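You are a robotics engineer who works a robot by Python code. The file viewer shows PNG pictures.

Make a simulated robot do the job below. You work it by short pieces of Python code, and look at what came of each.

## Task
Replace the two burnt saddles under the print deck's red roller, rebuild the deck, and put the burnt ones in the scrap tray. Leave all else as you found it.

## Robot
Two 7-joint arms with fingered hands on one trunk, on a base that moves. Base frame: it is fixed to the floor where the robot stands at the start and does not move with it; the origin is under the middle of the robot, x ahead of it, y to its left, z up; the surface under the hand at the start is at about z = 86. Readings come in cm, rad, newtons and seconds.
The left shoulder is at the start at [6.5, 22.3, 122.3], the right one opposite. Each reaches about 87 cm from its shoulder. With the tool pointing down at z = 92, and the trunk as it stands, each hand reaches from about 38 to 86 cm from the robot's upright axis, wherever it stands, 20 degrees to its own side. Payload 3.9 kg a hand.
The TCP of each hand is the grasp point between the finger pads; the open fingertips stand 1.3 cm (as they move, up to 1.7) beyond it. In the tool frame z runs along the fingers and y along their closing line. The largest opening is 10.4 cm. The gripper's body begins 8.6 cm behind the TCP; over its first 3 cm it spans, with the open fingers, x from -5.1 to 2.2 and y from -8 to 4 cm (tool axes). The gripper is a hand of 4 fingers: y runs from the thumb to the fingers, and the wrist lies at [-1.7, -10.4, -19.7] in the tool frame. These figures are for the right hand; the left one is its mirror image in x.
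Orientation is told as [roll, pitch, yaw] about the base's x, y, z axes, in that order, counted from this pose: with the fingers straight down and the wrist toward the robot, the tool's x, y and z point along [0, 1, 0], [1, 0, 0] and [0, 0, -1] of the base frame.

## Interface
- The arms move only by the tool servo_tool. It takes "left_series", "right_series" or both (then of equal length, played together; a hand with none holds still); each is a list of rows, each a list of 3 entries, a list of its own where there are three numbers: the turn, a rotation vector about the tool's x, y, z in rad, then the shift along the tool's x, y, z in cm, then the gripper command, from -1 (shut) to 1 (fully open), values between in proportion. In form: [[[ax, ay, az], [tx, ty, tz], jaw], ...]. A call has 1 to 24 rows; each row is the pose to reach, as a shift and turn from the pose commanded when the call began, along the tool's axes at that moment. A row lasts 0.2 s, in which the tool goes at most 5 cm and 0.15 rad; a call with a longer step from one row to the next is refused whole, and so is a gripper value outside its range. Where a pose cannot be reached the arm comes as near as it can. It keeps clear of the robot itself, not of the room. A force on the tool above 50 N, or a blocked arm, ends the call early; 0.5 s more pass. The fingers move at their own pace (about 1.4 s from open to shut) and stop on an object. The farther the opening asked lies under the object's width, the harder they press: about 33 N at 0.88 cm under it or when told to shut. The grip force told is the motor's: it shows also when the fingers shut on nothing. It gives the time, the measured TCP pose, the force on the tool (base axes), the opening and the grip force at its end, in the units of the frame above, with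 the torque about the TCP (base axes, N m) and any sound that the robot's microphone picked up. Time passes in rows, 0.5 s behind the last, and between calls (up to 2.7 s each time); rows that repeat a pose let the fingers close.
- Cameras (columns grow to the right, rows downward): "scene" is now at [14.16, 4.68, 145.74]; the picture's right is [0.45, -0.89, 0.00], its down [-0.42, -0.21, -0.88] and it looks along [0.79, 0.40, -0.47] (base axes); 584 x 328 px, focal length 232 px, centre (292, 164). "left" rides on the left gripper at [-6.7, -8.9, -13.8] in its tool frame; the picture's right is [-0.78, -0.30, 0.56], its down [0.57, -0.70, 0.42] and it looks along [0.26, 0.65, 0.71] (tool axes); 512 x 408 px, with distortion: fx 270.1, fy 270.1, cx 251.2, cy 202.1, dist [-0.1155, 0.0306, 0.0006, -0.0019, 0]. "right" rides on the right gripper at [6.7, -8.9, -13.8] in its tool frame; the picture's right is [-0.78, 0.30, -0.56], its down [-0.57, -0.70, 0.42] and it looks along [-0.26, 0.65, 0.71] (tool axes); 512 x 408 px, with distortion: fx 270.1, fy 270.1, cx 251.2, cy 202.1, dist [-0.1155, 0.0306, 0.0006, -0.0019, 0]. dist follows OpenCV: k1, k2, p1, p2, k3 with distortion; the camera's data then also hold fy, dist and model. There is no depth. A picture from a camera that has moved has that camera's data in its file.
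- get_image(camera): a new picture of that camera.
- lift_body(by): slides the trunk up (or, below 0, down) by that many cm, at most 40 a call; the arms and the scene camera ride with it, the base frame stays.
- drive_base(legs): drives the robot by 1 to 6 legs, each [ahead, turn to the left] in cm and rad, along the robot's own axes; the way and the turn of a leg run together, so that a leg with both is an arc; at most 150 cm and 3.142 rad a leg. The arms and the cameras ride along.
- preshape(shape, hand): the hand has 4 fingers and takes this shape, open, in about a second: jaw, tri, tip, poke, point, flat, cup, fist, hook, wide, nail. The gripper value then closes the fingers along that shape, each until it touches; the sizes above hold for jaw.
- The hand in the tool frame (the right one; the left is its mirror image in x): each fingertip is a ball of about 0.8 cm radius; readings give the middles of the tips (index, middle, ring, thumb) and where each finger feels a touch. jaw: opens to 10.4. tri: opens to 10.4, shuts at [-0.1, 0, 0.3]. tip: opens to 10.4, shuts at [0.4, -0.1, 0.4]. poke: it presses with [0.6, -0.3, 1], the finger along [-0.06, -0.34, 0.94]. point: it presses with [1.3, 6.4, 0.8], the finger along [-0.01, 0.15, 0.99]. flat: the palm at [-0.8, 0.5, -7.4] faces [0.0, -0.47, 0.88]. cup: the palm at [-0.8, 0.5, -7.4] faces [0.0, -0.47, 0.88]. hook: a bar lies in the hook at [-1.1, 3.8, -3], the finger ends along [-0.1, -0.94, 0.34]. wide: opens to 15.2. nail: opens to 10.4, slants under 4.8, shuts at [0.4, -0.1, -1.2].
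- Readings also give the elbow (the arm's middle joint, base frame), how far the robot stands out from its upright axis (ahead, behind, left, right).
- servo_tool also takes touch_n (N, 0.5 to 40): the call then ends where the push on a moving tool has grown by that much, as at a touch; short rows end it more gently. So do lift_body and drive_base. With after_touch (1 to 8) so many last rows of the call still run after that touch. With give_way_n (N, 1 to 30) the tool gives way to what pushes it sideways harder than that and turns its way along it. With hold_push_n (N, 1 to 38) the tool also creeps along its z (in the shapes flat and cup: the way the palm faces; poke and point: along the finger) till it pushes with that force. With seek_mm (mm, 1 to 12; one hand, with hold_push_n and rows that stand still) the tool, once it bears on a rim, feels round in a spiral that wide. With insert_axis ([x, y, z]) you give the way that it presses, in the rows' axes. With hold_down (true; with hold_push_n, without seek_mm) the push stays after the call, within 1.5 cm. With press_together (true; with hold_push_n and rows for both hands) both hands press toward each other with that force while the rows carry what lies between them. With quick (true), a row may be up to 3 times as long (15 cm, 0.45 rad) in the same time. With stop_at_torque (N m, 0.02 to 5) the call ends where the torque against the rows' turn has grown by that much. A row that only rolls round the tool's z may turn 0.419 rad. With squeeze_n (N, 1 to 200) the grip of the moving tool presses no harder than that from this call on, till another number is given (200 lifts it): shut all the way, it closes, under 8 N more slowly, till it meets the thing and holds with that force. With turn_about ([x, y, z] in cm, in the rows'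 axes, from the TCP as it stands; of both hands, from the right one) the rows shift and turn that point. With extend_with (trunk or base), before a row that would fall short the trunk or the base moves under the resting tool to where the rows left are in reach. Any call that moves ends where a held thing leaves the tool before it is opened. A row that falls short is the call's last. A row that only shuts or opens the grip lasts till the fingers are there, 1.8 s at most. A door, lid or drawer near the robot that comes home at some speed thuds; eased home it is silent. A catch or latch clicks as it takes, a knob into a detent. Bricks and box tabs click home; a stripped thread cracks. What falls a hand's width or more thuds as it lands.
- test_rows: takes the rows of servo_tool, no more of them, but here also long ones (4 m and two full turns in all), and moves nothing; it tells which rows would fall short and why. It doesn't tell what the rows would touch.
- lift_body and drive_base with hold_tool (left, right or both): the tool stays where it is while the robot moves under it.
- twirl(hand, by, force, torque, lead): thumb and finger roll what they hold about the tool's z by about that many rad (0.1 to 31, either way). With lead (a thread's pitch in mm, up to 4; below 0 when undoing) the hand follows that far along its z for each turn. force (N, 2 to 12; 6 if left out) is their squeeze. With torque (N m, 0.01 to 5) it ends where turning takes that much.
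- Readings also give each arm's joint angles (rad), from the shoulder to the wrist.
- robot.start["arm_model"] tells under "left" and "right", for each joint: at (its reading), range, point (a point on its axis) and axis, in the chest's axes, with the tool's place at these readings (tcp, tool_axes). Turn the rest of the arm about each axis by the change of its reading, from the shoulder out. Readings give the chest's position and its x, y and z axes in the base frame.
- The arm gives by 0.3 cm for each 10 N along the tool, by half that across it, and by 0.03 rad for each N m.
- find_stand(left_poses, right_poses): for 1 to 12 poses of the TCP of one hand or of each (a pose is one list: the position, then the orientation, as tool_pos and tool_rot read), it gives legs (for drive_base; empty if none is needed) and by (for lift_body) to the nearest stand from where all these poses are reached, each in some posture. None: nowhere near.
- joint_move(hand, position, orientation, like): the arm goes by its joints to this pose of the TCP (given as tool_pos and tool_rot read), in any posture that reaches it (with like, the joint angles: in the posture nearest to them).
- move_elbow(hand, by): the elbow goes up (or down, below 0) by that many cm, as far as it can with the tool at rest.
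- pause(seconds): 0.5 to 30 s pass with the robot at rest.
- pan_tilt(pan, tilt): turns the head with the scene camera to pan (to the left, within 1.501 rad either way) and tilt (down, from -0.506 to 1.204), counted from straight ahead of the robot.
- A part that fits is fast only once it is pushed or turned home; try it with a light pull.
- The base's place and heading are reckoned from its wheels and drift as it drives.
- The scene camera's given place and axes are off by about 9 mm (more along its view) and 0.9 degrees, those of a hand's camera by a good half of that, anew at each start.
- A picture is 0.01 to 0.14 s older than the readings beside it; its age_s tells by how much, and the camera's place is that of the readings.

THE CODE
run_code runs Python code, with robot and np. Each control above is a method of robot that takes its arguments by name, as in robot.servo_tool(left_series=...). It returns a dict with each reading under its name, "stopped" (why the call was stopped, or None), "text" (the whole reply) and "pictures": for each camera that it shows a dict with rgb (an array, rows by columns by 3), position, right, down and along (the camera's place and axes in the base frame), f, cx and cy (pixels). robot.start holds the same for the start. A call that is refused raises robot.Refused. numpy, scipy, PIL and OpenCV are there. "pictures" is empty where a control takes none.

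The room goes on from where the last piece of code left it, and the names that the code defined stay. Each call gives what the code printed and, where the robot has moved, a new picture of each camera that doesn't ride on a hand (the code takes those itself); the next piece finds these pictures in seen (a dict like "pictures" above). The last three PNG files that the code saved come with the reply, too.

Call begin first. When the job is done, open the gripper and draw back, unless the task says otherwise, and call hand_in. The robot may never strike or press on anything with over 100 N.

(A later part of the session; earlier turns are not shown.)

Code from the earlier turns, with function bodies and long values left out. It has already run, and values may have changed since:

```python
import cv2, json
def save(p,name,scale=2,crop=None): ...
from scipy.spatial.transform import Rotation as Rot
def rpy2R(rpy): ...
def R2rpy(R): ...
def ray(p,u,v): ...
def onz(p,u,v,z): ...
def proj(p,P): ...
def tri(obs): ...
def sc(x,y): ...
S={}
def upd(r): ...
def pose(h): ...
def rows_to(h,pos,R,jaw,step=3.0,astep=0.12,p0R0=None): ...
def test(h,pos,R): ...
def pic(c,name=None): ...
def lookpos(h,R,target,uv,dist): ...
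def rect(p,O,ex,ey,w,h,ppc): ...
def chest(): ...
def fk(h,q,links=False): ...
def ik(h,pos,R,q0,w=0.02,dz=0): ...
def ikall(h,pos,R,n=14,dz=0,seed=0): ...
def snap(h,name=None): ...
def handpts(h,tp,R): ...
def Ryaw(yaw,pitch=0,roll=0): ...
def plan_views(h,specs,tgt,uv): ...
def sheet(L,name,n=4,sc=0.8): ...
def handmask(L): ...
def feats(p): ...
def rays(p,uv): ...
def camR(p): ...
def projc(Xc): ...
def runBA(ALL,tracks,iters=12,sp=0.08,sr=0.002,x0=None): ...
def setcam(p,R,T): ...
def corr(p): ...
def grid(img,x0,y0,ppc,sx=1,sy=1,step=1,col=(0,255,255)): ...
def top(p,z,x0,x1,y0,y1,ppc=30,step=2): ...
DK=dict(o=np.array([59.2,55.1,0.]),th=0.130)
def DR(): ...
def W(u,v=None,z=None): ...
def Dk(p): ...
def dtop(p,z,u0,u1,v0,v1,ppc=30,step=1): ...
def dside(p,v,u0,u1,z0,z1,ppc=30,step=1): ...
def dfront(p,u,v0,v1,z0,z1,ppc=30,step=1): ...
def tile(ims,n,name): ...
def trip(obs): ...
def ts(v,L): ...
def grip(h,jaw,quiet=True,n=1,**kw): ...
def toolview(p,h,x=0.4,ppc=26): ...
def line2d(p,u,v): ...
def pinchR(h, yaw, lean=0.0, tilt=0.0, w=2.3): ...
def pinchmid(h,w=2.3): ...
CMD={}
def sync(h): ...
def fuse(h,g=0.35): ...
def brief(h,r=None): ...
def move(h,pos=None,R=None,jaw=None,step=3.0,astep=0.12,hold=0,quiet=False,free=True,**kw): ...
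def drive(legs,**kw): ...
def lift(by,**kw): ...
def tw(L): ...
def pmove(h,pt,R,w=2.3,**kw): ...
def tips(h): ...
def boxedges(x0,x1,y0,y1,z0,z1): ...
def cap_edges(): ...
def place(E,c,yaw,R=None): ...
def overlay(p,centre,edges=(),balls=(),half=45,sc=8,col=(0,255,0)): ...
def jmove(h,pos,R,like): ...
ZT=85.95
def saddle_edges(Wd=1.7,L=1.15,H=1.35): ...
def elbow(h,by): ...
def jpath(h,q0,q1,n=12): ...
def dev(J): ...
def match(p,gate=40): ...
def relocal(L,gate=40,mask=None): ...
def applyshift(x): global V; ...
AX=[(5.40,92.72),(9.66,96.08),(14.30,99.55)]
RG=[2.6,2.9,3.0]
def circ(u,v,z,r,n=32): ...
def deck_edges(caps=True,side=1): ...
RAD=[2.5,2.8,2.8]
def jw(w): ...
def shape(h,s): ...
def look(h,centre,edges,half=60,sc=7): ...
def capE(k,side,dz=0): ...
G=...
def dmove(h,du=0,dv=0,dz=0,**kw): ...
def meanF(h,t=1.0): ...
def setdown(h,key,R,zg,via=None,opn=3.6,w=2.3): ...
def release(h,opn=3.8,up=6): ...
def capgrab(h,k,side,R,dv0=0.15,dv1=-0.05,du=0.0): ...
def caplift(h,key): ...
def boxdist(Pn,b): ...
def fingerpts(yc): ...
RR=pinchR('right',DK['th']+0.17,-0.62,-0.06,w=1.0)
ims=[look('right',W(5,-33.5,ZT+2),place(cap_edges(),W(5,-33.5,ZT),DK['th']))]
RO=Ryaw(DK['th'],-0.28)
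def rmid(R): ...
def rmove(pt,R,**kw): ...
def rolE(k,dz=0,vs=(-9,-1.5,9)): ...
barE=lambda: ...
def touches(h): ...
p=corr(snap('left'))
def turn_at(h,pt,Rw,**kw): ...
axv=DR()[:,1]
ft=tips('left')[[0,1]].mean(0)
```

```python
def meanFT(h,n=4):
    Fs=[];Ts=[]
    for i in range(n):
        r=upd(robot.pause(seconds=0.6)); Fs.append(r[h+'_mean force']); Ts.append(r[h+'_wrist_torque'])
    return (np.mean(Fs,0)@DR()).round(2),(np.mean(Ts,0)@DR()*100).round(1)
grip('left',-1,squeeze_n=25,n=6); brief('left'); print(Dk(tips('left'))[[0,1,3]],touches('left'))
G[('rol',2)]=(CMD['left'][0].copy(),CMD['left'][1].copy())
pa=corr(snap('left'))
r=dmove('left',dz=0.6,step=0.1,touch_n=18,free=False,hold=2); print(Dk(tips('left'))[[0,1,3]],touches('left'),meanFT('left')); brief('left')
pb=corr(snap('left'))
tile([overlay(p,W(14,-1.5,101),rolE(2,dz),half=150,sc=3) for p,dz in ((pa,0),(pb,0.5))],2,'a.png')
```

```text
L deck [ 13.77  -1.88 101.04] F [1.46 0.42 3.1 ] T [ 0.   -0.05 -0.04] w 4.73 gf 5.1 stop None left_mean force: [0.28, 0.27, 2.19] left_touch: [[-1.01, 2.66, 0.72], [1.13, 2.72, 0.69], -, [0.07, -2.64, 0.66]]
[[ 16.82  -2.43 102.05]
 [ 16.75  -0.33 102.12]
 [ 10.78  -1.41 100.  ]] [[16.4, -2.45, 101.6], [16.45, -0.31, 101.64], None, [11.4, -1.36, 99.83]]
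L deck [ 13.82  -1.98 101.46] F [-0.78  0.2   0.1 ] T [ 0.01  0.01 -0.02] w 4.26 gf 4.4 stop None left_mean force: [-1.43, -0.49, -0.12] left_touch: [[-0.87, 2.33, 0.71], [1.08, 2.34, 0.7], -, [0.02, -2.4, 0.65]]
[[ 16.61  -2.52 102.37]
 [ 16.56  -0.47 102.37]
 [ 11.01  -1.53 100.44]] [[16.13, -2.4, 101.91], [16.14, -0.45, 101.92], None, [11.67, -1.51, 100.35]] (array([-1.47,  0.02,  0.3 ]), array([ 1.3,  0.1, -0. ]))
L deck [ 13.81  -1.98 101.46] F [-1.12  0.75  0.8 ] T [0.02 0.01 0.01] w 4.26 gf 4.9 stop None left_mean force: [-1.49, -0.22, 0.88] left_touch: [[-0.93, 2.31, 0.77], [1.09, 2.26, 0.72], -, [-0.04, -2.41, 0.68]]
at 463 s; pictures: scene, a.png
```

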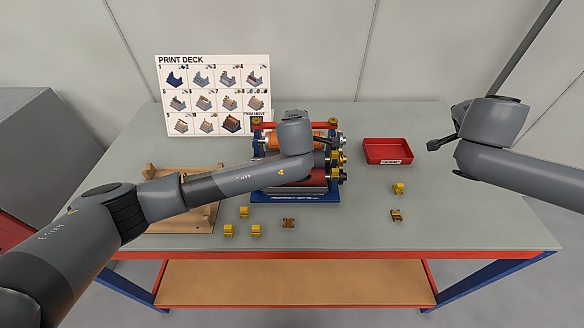

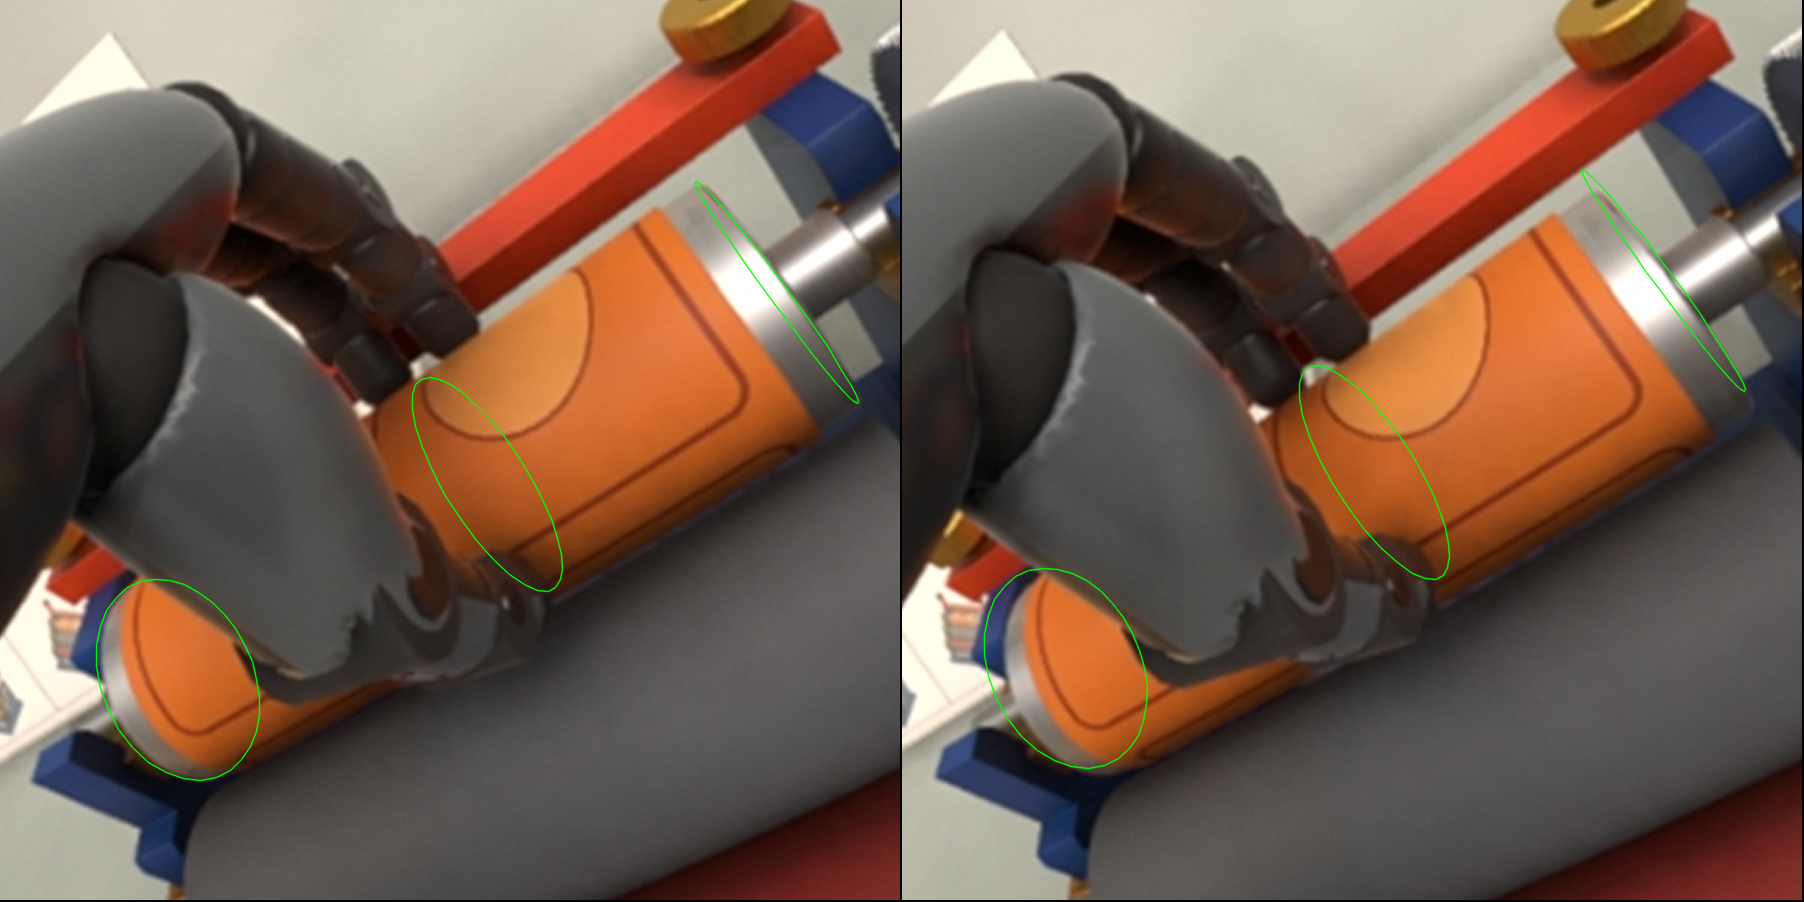

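```python
grip('left',jw(5.2),squeeze_n=200,n=2)
dmove('left',du=-0.5,dz=3,step=0.8,quiet=True)
rmove((10,4,114),RO,step=2.5)
RH=pinchR('right',DK['th'],0.22,0.15,w=2.3); print(DR().T@RH)
print(S['right_joint angles'])
print(test('right',W(14.3,-20,110),RH)[:200]); print(test('right',W(14.3,-15.3,99.5),RH)[:200])
for x in ikall('right',W(14.3,-15.3,99.5),RH,n=10): print('    ',x[0],round(float(x[1]),2),Dk(x[2]))
```

```text
L deck [  9.94   3.64 113.88] F [ 0.14 -0.52  0.3 ] T [ 0.01  0.05 -0.01] w 5.23 gf 0.0 stop None
[[ 0.25  0.96 -0.15]
 [ 0.95 -0.22  0.22]
 [ 0.18 -0.19 -0.96]]
[0.351, 1.606, -0.62, 2.187, 0.363, -1.248, 1.016]
every row is in reach
right fingertips at the last pose, as now bent (base frame): [[78.1, 37.5, 109.2], [76.5, 34.8, 114.2], [76.0, 32.8, 114.7], [74.0, 37.0, 110.0]]
every row is in reach
right fingertips at the last pose, as now bent (base frame): [[77.5, 42.2, 98.7], [75.9, 39.5, 103.6], [75.4, 37.5, 104.2], [73.4, 41.7, 99.5]]
     [ 1.35  1.01 -1.47  1.28 -1.71  0.9  -2.2 ] 0.81 [-19.98 -38.04 129.77]
     [ 1.55  1.04 -1.83  1.67  1.24 -0.77  1.47] 0.73 [-19.92 -37.46 133.92]
     [ 0.79  0.76 -0.75  1.6   0.77 -1.33  1.1 ] 0.68 [-23.23 -36.57 115.36]
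     [ 1.94 -0.39  2.39  1.27 -1.44 -0.86 -0.31] 0.01 [-20.77  -2.34 132.03]
at 467 s; pictures: scene
```

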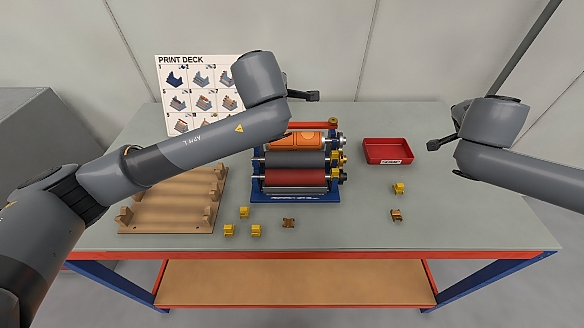

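```python
u,z=AX[2]
pmove('right',W(u,-22,108),RH,step=3,jaw=jw(3.6),quiet=True)
pmove('right',W(u,-16.2,103),RH,step=1.5,quiet=True)
r=pmove('right',W(u,-16.2,z-0.3),RH,step=0.7,touch_n=3,hold=1)
r=pmove('right',W(u,-15.0,z-0.3),RH,step=0.1,touch_n=2.2,free=False); print(Dk(tips('right'))[[0,3]],touches('right'))
gearE=lambda k,dz=0: circ(AX[k][0],-14.45,AX[k][1]+dz,RG[k])+circ(AX[k][0],-15.65,AX[k][1]+dz,1.15)+circ(AX[k][0],-13.45,AX[k][1]+dz,RG[k])
tile([look('right',W(u,-15,z),gearE(2),half=90,sc=5)],1,'a.png')
```

```text
R deck [ 14.22 -16.26  99.26] F [-0.63 -0.22 -0.3 ] T [-0.01  0.   -0.02] w 3.68 gf 0.0 stop None
R deck [ 14.24 -15.29  99.22] F [ 0.54 -2.08  0.1 ] T [-0.    0.05  0.08] w 3.6 gf 0.0 stop stopped in row 13 (right hand): the force on the tool changed by as much as was asked; the commanded pose now lies on the row's line, as far along as the tool got stopped in row 13 (right hand): the force on the tool changed by as much as was asked; the commanded pose now lies on the row's line, as far along as the tool got right_touch: [-, -, -, [0.55, -2.8, 0.49]]
[[ 16.73 -15.34  98.71]
 [ 11.47 -15.25  99.68]] [None, None, None, [11.56, -14.57, 99.65]]
at 476 s; pictures: scene, a.png
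```

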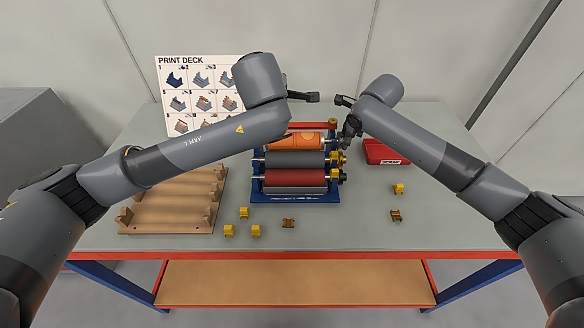

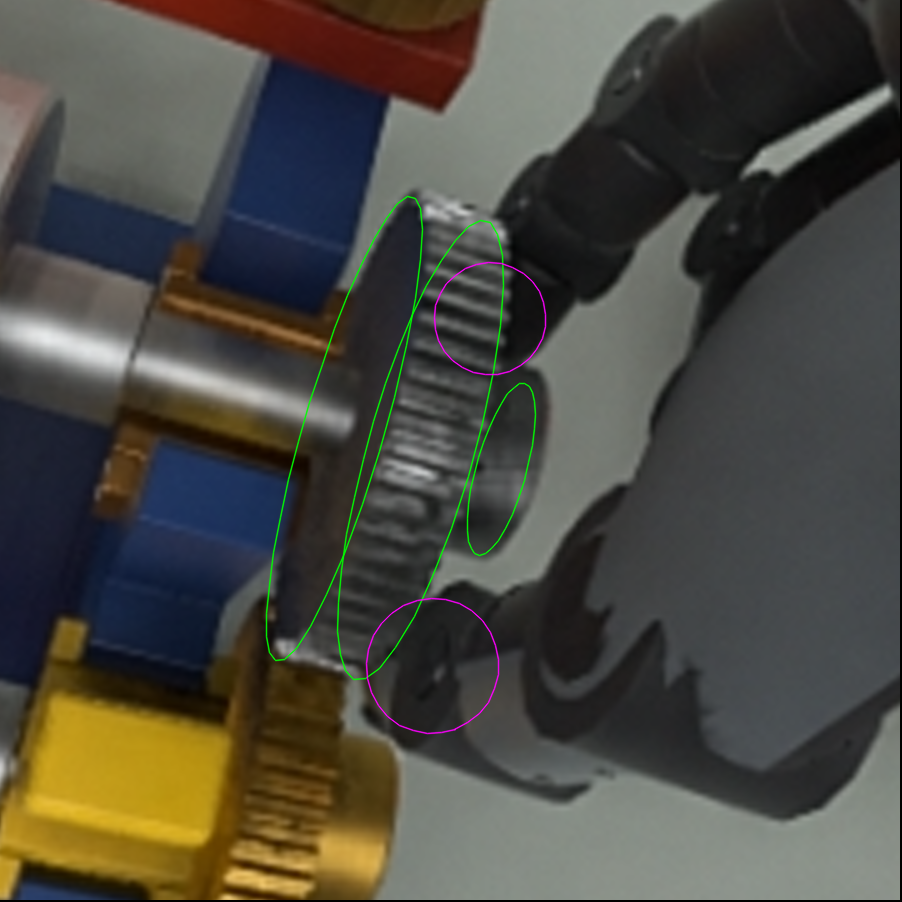

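```python
dmove('right',du=0.2,dv=-0.03,step=0.2,free=False,quiet=True)
grip('right',-1,squeeze_n=15,n=6); brief('right'); print(Dk(tips('right'))[[0,3]],touches('right'))
G['hub0']=(CMD['right'][0].copy(),CMD['right'][1].copy())
PIV=W(AX[2][0],13.0,AX[2][1]-0.6); axu=DR()[:,0]
def tiltR(a): return Rot.from_rotvec(-a*axu).as_matrix()   # raises the -v end
print(Dk(PIV+tiltR(0.04)@(G['hub0'][0]-PIV)),Dk(G['hub0'][0]))
def hubto(a,**kw):
    p,R=G['hub0']; return move('right',PIV+tiltR(a)@(p-PIV),tiltR(a)@R,free=False,**kw)
r=hubto(0.04,step=0.12,touch_n=15,hold=2); print(Dk(tips('right'))[[0,3]],touches('right'),meanFT('right'))
tile([look('right',W(u,-15,z+1),gearE(2,1.0),half=110,sc=4)],1,'a.png')
```

```text
R deck [ 14.55 -15.11  99.24] F [ 0.87 -0.31  0.2 ] T [-0.02  0.03 -0.09] w 1.92 gf 14.8 stop None right_mean force: [0.35, -0.49, 0.01] right_touch: [[0.71, 1.12, 0.42], -, -, [0.06, -1.4, 0.28]]
[[ 16.12 -15.11  98.94]
 [ 12.63 -15.24  99.6 ]] [[15.67, -15.09, 98.99], None, None, [13.12, -15.19, 99.5]]
[ 14.38 -15.78 100.62] [ 14.38 -15.82  99.47]
R deck [ 14.45 -15.15 100.06] F [ 1.29 -0.16 -9.  ] T [-0.06 -0.   -0.07] w 1.88 gf 14.9 stop None right_mean force: [0.36, 0.92, -8.4] right_touch: [[0.72, 1.17, 0.41], -, -, [0.06, -1.3, 0.28]]
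[[ 16.02 -15.17  99.75]
 [ 12.54 -15.26 100.43]] [[15.63, -15.14, 99.81], None, None, [13.12, -15.24, 100.31]] (array([ 0.21,  0.64, -7.93]), array([-4.3,  0. , -7.2]))
at 485 s; pictures: scene, a.png
```

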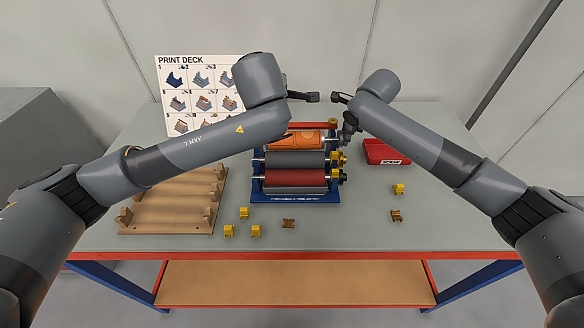

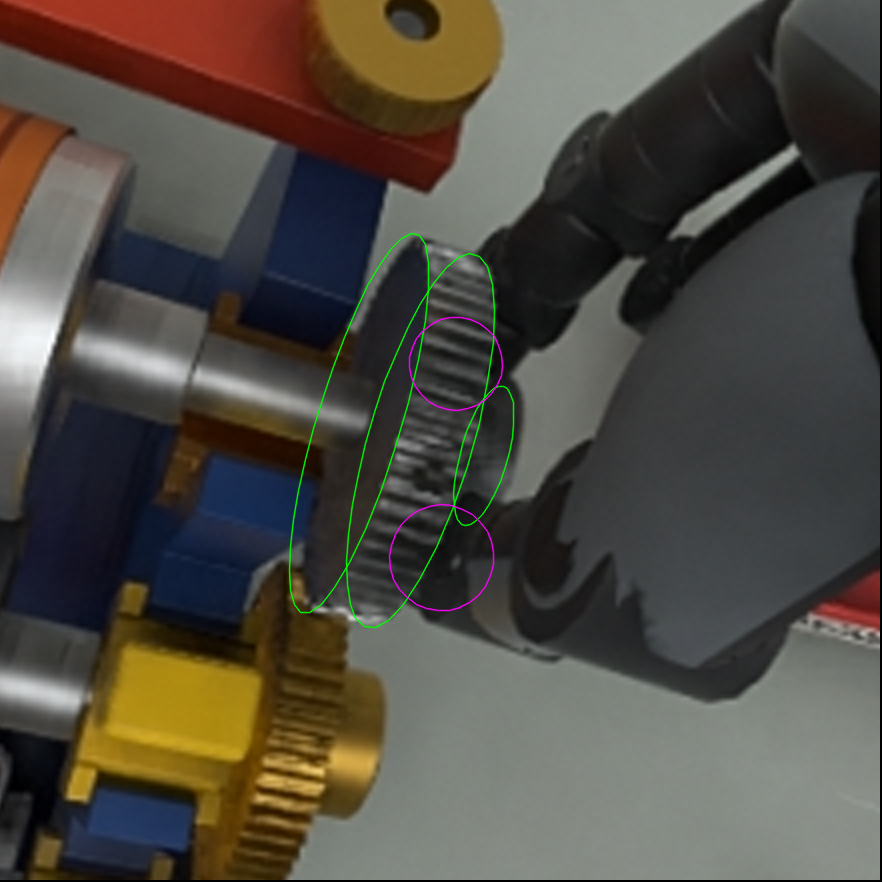

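```python
grip('right',-1,squeeze_n=25,n=4); brief('right')
r=hubto(0.10,step=0.2,touch_n=8,hold=2); print(Dk(tips('right'))[[0,3]],touches('right'))
if not r['stopped']:
    r=hubto(0.195,step=0.25,touch_n=8,hold=2); print(Dk(tips('right'))[[0,3]],touches('right'),meanFT('right'))
def tiltE(E,a): return [(PIV+tiltR(a)@(p-PIV),PIV+tiltR(a)@(q-PIV)) for p,q in E]
pl=corr(snap('left')); pr=corr(snap('right'))
RAD[2]=2.88
tile([overlay(pr,W(u,-13,z+4),tiltE(gearE(2)+rolE(2,vs=(-9,)),0.187),half=130,sc=3),overlay(pl,W(u,0,z+2),tiltE(gearE(2)+rolE(2,vs=(-9,9)),0.187),half=195,sc=2)],2,'a.png')
```

```text
R deck [ 14.46 -15.15 100.04] F [ 0.39  0.66 -7.3 ] T [-0.06 -0.02 -0.09] w 1.74 gf 25.0 stop None right_mean force: [0.34, 0.94, -8.09] right_touch: [[0.7, 1.12, 0.41], -, -, [-0.03, -1.32, 0.33]]
R deck [ 14.37 -15.04 102.13] F [ 1.22  0.85 -6.9 ] T [-0.06 -0.03 -0.11] w 1.73 gf 25.6 stop None right_mean force: [0.12, 0.05, -7.99] right_touch: [[0.74, 1.26, 0.4], -, -, [0.02, -1.27, 0.3]]
[[ 15.93 -15.07 101.82]
 [ 12.56 -15.13 102.46]] [[15.64, -15.05, 101.87], None, None, [13.05, -15.15, 102.36]]
R deck [ 14.42 -14.65 104.72] F [ 0.11  1.7  -9.5 ] T [-0.01  0.01 -0.03] w 1.73 gf 25.3 stop None right_mean force: [0.25, -0.47, -8.24] right_touch: [[0.71, 1.2, 0.44], -, -, [0.1, -1.28, 0.21]]
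[[ 15.99 -14.71 104.42]
 [ 12.61 -14.71 105.05]] [[15.62, -14.7, 104.43], None, None, [13.13, -14.66, 105.05]] (array([ 0.18, -0.02, -7.67]), array([-5.2, -1.6, -5.5]))
at 495 s; pictures: scene, a.png
```

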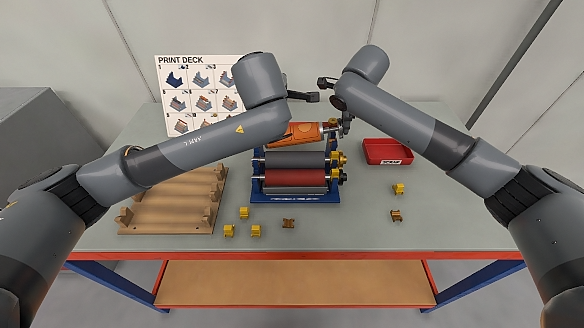

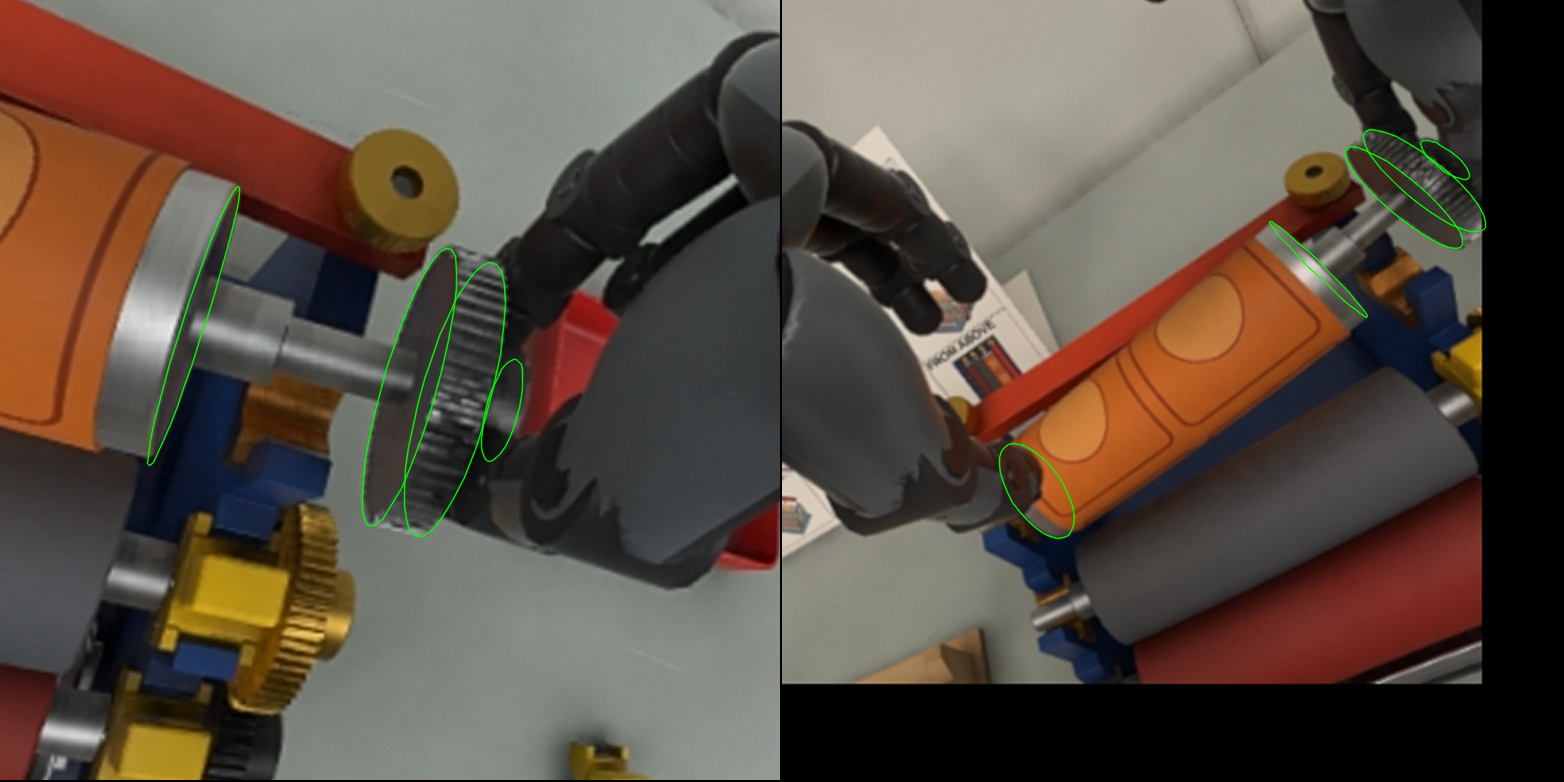

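```python
shape('left','jaw')
RO=Ryaw(DK['th'],-0.43); AT=0.19
def rolpose(u,v,z,R,depth=0.45): return W(u,v,z)+R[:,2]*depth-rmid(R)
def tilted(p,R,a): return PIV+tiltR(a)@(p-PIV),tiltR(a)@R
vg=-1.6
pg,Rg=tilted(rolpose(14.3,vg,99.55,RO),RO,AT)
move('left',pg-Rg[:,2]*8,Rg,step=2,jaw=jw(6.5),quiet=True)
move('left',pg-Rg[:,2]*3.5,Rg,step=1,touch_n=3,hold=1)
r=move('left',pg,Rg,step=0.3,touch_n=3,hold=1); print(Dk(tips('left')),touches('left'))
pl=corr(snap('left'))
tile([overlay(pl,W(u,-2,z+2),tiltE(rolE(2,vs=(-9,vg,9)),AT),tips('left'),half=150,sc=3)],1,'a.png')
```

```text
L deck [ 13.08  -1.2  104.98] F [-1.03 -0.17 -0.2 ] T [-0.01  0.02  0.  ] w 6.4 gf 0.1 stop None
L deck [ 14.6   -1.65 102.03] F [-0.14 -0.29  0.  ] T [ 0.02 -0.   -0.02] w 6.4 gf 0.0 stop None
[[ 18.27  -1.83 103.67]
 [ 18.23   0.21 103.29]
 [ 18.09   2.35 103.24]
 [ 10.85  -1.49 100.36]] None
at 503 s; pictures: scene, a.png
```

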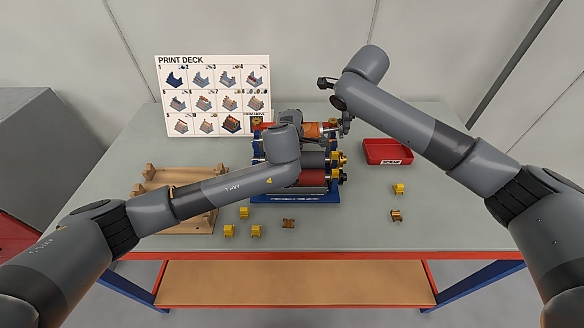

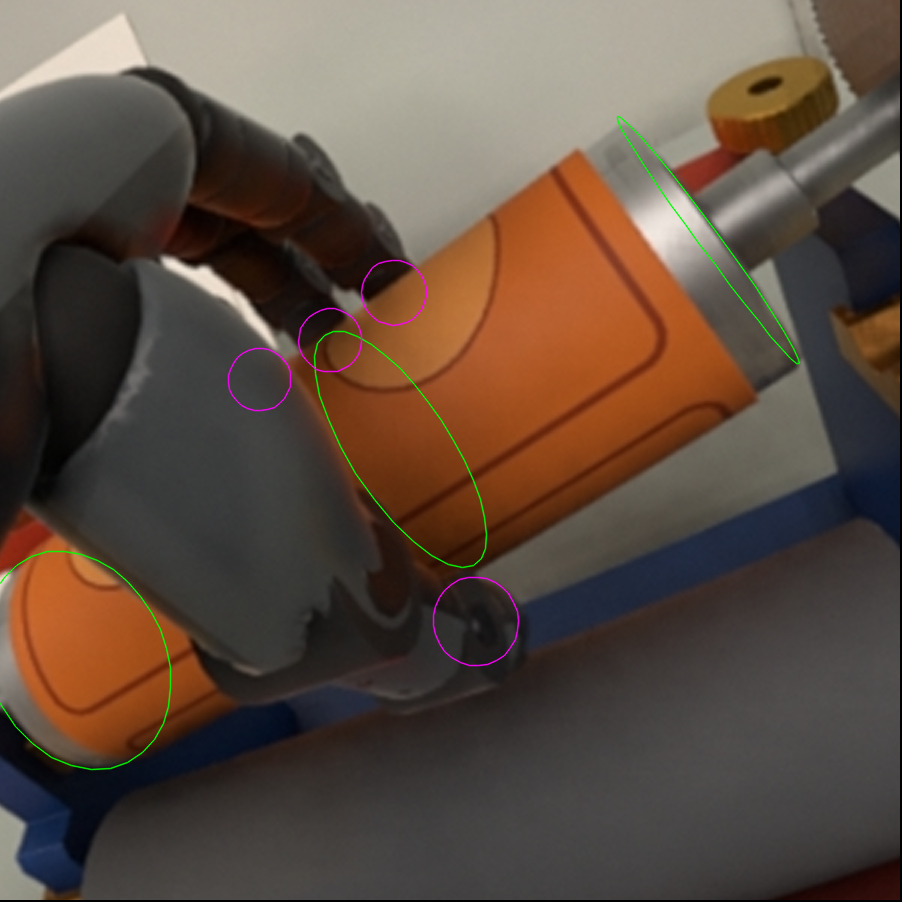

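```python
grip('left',-1,squeeze_n=200,n=6); brief('left'); brief('right'); print(Dk(tips('left')),touches('left'))
G[('rol',2)]=(CMD['left'][0].copy(),CMD['left'][1].copy()); G['hub1']=(CMD['right'][0].copy(),CMD['right'][1].copy())
print('L',meanFT('left'),'R',meanFT('right'))
HUB=tips('right')[[0,3]].mean(0)
r=turn_at('left',HUB,tiltR(-0.05),step=0.12,touch_n=25,free=False,hold=2); print(touches('left'))
print('L',meanFT('left',6),'R',meanFT('right',6)); brief('left')
```

```text
L deck [ 14.55  -1.69 102.06] F [ 0.06 -1.92 -0.2 ] T [-0.01  0.03 -0.04] w 4.55 gf 32.6 stop None left_mean force: [0.02, -0.78, 0.22] left_touch: [[-0.97, 2.86, 0.43], [1.1, 2.9, 0.36], [3.26, 2.89, 0.01], [0.03, -3.06, 0.35]]
R deck [ 14.42 -14.65 104.69] F [ 0.25  0.37 -7.8 ] T [ 0.01 -0.   -0.04] w 1.68 gf 25.0 stop None right_mean force: [0.16, 0.47, -8.04] right_touch: [[0.67, 1.19, 0.34], -, -, [-0.02, -1.31, 0.28]]
[[ 17.59  -1.99 103.45]
 [ 17.68   0.13 103.15]
 [ 17.49   2.32 103.01]
 [ 11.33  -1.46 100.54]] [[17.19, -1.99, 103.25], [17.19, 0.06, 102.94], [17.04, 2.24, 102.83], [11.78, -1.47, 100.71]]
L (array([-0.68, -2.26,  0.57]), array([-0.2,  2.3, -7.3])) R (array([ 0.93,  0.92, -8.  ]), array([-2.3, -2. , -1. ]))
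L deck [ 14.57  -1.62 102.23] F [ -0.22  -0.17 -12.4 ] T [-0.17  0.03  0.05] w 4.38 gf 32.6 stop None left_mean force: [-0.28, -1.25, -11.42] left_touch: [[-1.04, 2.93, 0.34], [1.08, 2.81, 0.37], [3.2, 2.79, 0.02], [-0.05, -2.94, 0.31]]
[[17.24, -2.02, 103.52], [17.13, 0.07, 103.13], [16.96, 2.21, 103.12], [11.88, -1.41, 100.99]]
L (array([ -0.35,  -0.79, -12.72]), array([-11.5,   3.6,   0.5])) R (array([-0.  ,  1.2 , -2.11]), array([-1.8, -3.5, -5.2]))
L deck [ 14.73  -1.65 102.21] F [ -0.25  -1.18 -12.9 ] T [-0.17  0.    0.1 ] w 4.32 gf 33.1 stop None left_mean force: [0.3, -1.29, -12.15] left_touch: [[-1.01, 2.82, 0.42], [1.13, 2.73, 0.37], [3.23, 2.81, 0.02], [-0.02, -3.09, 0.32]]
at 519 s; pictures: scene
```

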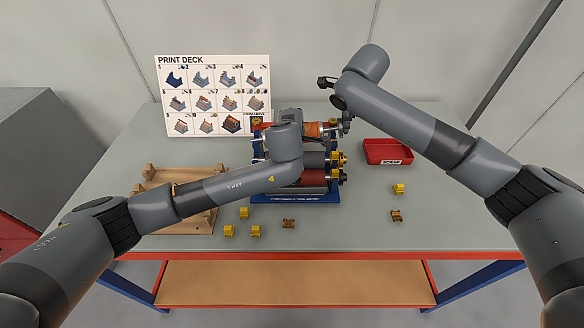

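```python
r=turn_at('left',HUB,tiltR(-0.07),step=0.15,touch_n=12,free=False,hold=2); print(touches('left'))
FL,TL=meanFT('left',8); FR,TR=meanFT('right',8); print(FL,TL,FR,TR)
pL=Dk(pose('left')[0]); pR=Dk(pose('right')[0]); print(pL,pR)
Ft=FL+FR; Tt=TL+TR+np.cross(pL,FL)+np.cross(pR,FR)-np.cross([14.3,0,103.5],Ft)
print('W',Ft,'com v',Tt[0]/Ft[2])
pr=corr(snap('right')); pl=corr(snap('left')); save(pl,'a.png',2)
```

```text
L deck [ 14.66  -1.47 103.2 ] F [  1.81  -0.03 -12.2 ] T [-0.21  0.09  0.17] w 4.32 gf 33.2 stop None left_mean force: [0.98, -0.23, -12.39] left_touch: [[-1.03, 2.93, 0.44], [1.13, 2.89, 0.43], [3.23, 2.76, 0.08], [0.01, -3.0, 0.3]]
[[17.36, -1.96, 104.37], [17.32, 0.19, 104.2], [17.05, 2.31, 104.3], [11.92, -1.11, 101.95]]
[  1.03  -0.1  -12.66] [-16.6   5.2  15.4] [-1.13 -0.14 -1.83] [ 1.  -2.9  1.2]
[ 14.51  -1.01 103.45] [ 14.55 -15.2  105.14]
W [ -0.1   -0.24 -14.49] com v -1.7406887692738409
at 532 s; pictures: scene, a.png
```

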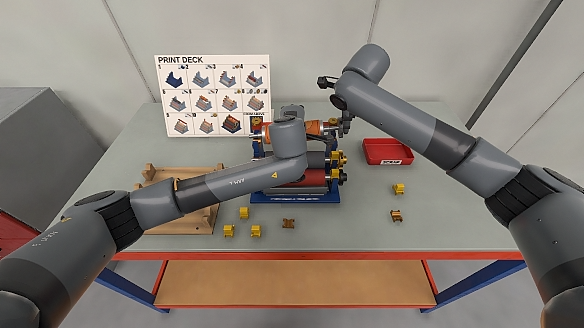

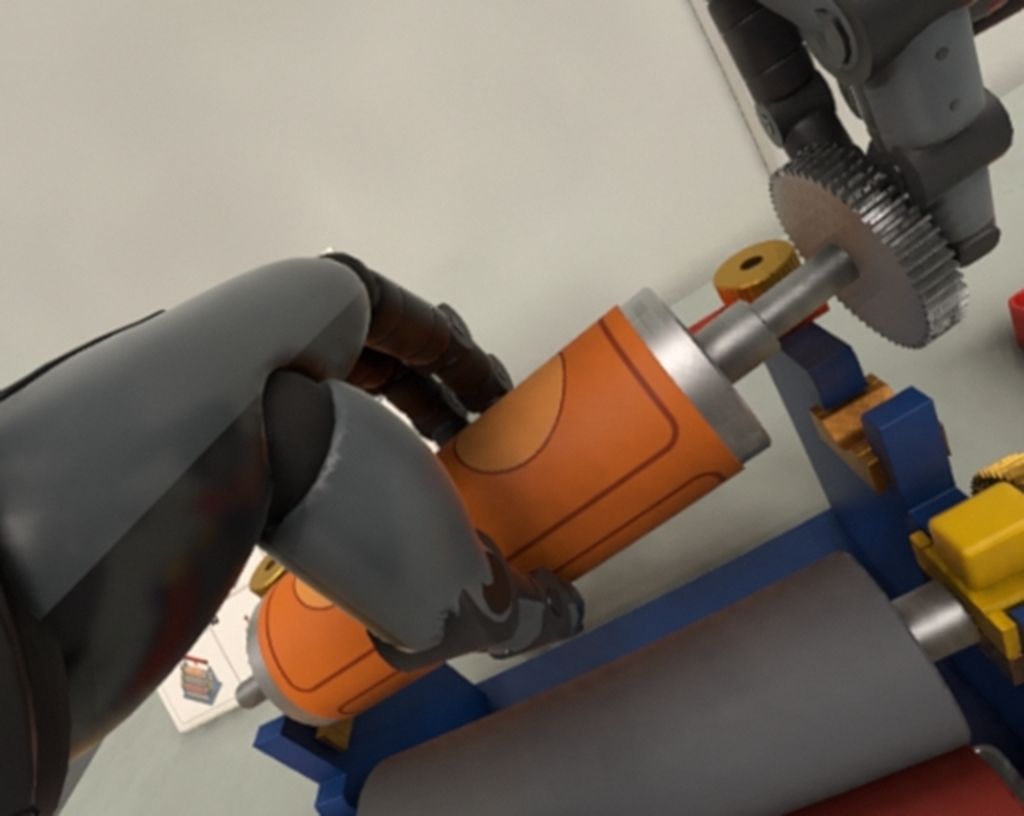

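```python
r=turn_at('left',HUB,tiltR(-0.06),step=0.15,touch_n=12,free=False,hold=2)
pa=corr(snap('left'))
grip('right',jw(3.0),squeeze_n=200,n=3); brief('right'); brief('left')
print(meanFT('left',4))
pb=corr(snap('left')); upd(robot.pause(seconds=8)); brief('left'); pc=corr(snap('left'))
sheet([pa,pb,pc],'a.png',3,1.2)
```

```text
L deck [ 14.56  -1.37 104.05] F [  0.78  -1.81 -12.6 ] T [-0.16  0.    0.14] w 4.34 gf 32.8 stop None left_mean force: [1.47, -0.82, -13.11] left_touch: [[-1.08, 2.9, 0.36], [1.04, 2.72, 0.42], [3.15, 2.84, 0.14], [-0.05, -2.98, 0.37]]
R deck [ 14.65 -14.65 104.89] F [-0.2  -1.59 -1.  ] T [ 0.01 -0.01  0.07] w 2.9 gf 0.1 stop None right_mean force: [-0.09, -0.55, -0.41] right_touch: [-, -, -, [0.79, -2.71, -0.31]]
L deck [ 14.61  -1.37 103.85] F [ -0.26   1.95 -15.4 ] T [ 0.06  0.01 -0.04] w 4.27 gf 32.8 stop None left_mean force: [0.01, 0.51, -14.17] left_touch: [[-0.98, 2.85, 0.39], [1.12, 2.82, 0.36], [3.31, 2.83, -0.01], [0.11, -2.97, 0.3]]
(array([ -0.47,   2.05, -14.92]), array([12.8, -2.1, -9.8]))
L deck [ 14.59  -1.38 103.84] F [ -1.47   2.71 -15.4 ] T [ 0.13 -0.04 -0.21] w 4.24 gf 32.6 stop None left_mean force: [-1.19, 2.42, -15.17] left_touch: [[-1.04, 2.87, 0.37], [1.16, 2.75, 0.34], [3.23, 2.8, -0.01], [-0.05, -3.08, 0.32]]
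at 548 s; pictures: scene, a.png
```

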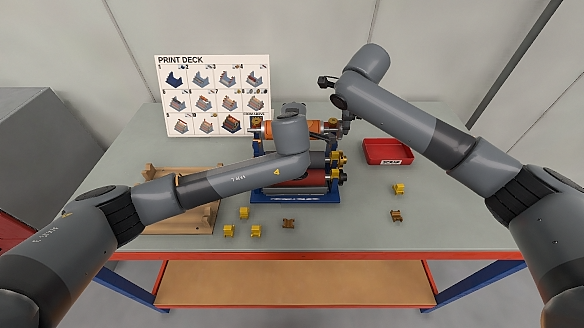

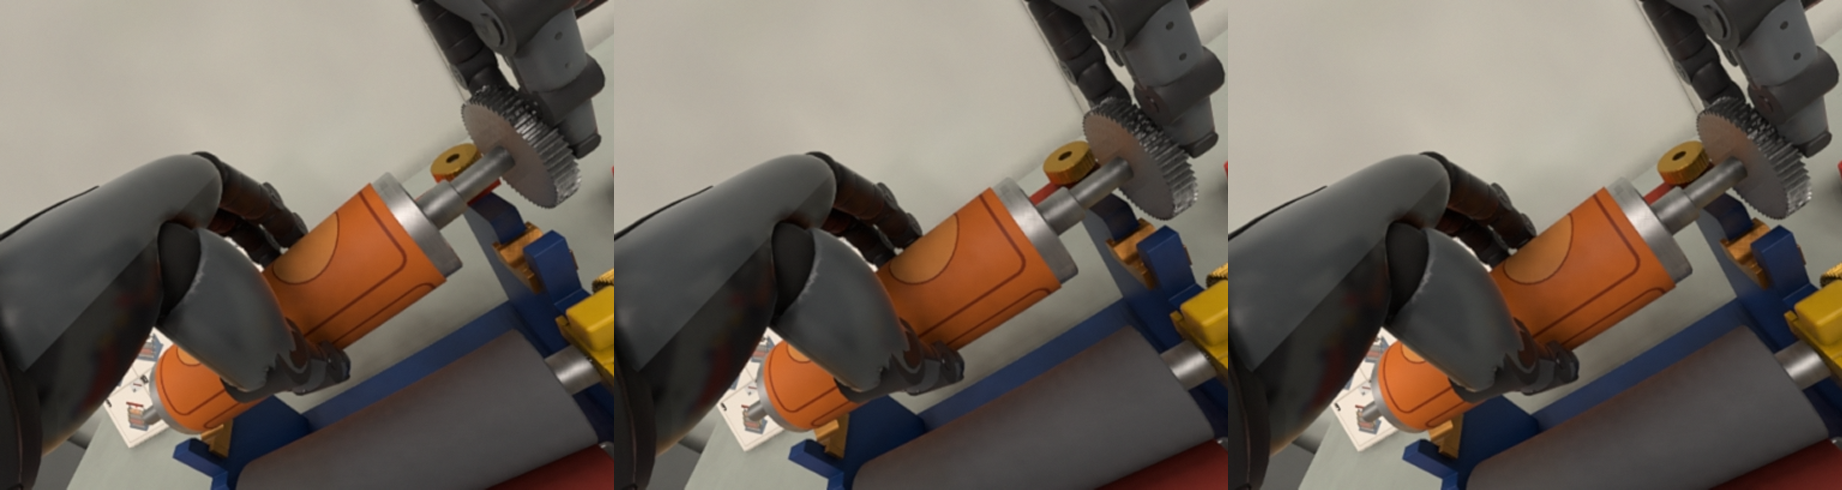

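```python
dmove('right',dv=-3,step=0.6,quiet=True,free=False); print(meanFT('left',4))
pa=corr(snap('left'))
dmove('right',dv=-5,dz=3,step=2,quiet=True)
move('right',W(8,-30,112),Ryaw(1.0),step=3,quiet=True)
pr=corr(snap('right')); pb=corr(snap('left')); brief('left'); print(meanFT('left',4))
save(pr,'a.png',3); save(pb,'b.png',3)
```

```text
(array([  0.11,  -0.02, -14.58]), array([10.5, -0.8,  0.5]))
L deck [ 14.65  -1.41 103.97] F [ -0.17   0.22 -15.  ] T [ 0.16  0.01 -0.02] w 4.28 gf 32.7 stop None left_mean force: [-0.3, 0.08, -14.17] left_touch: [[-1.05, 2.83, 0.4], [1.07, 2.82, 0.38], [3.22, 2.74, 0.02], [-0.03, -3.01, 0.28]]
(array([ -0.29,  -0.05, -14.43]), array([11.5, -0.9,  0.8]))
at 561 s; pictures: scene, a.png, b.png
```

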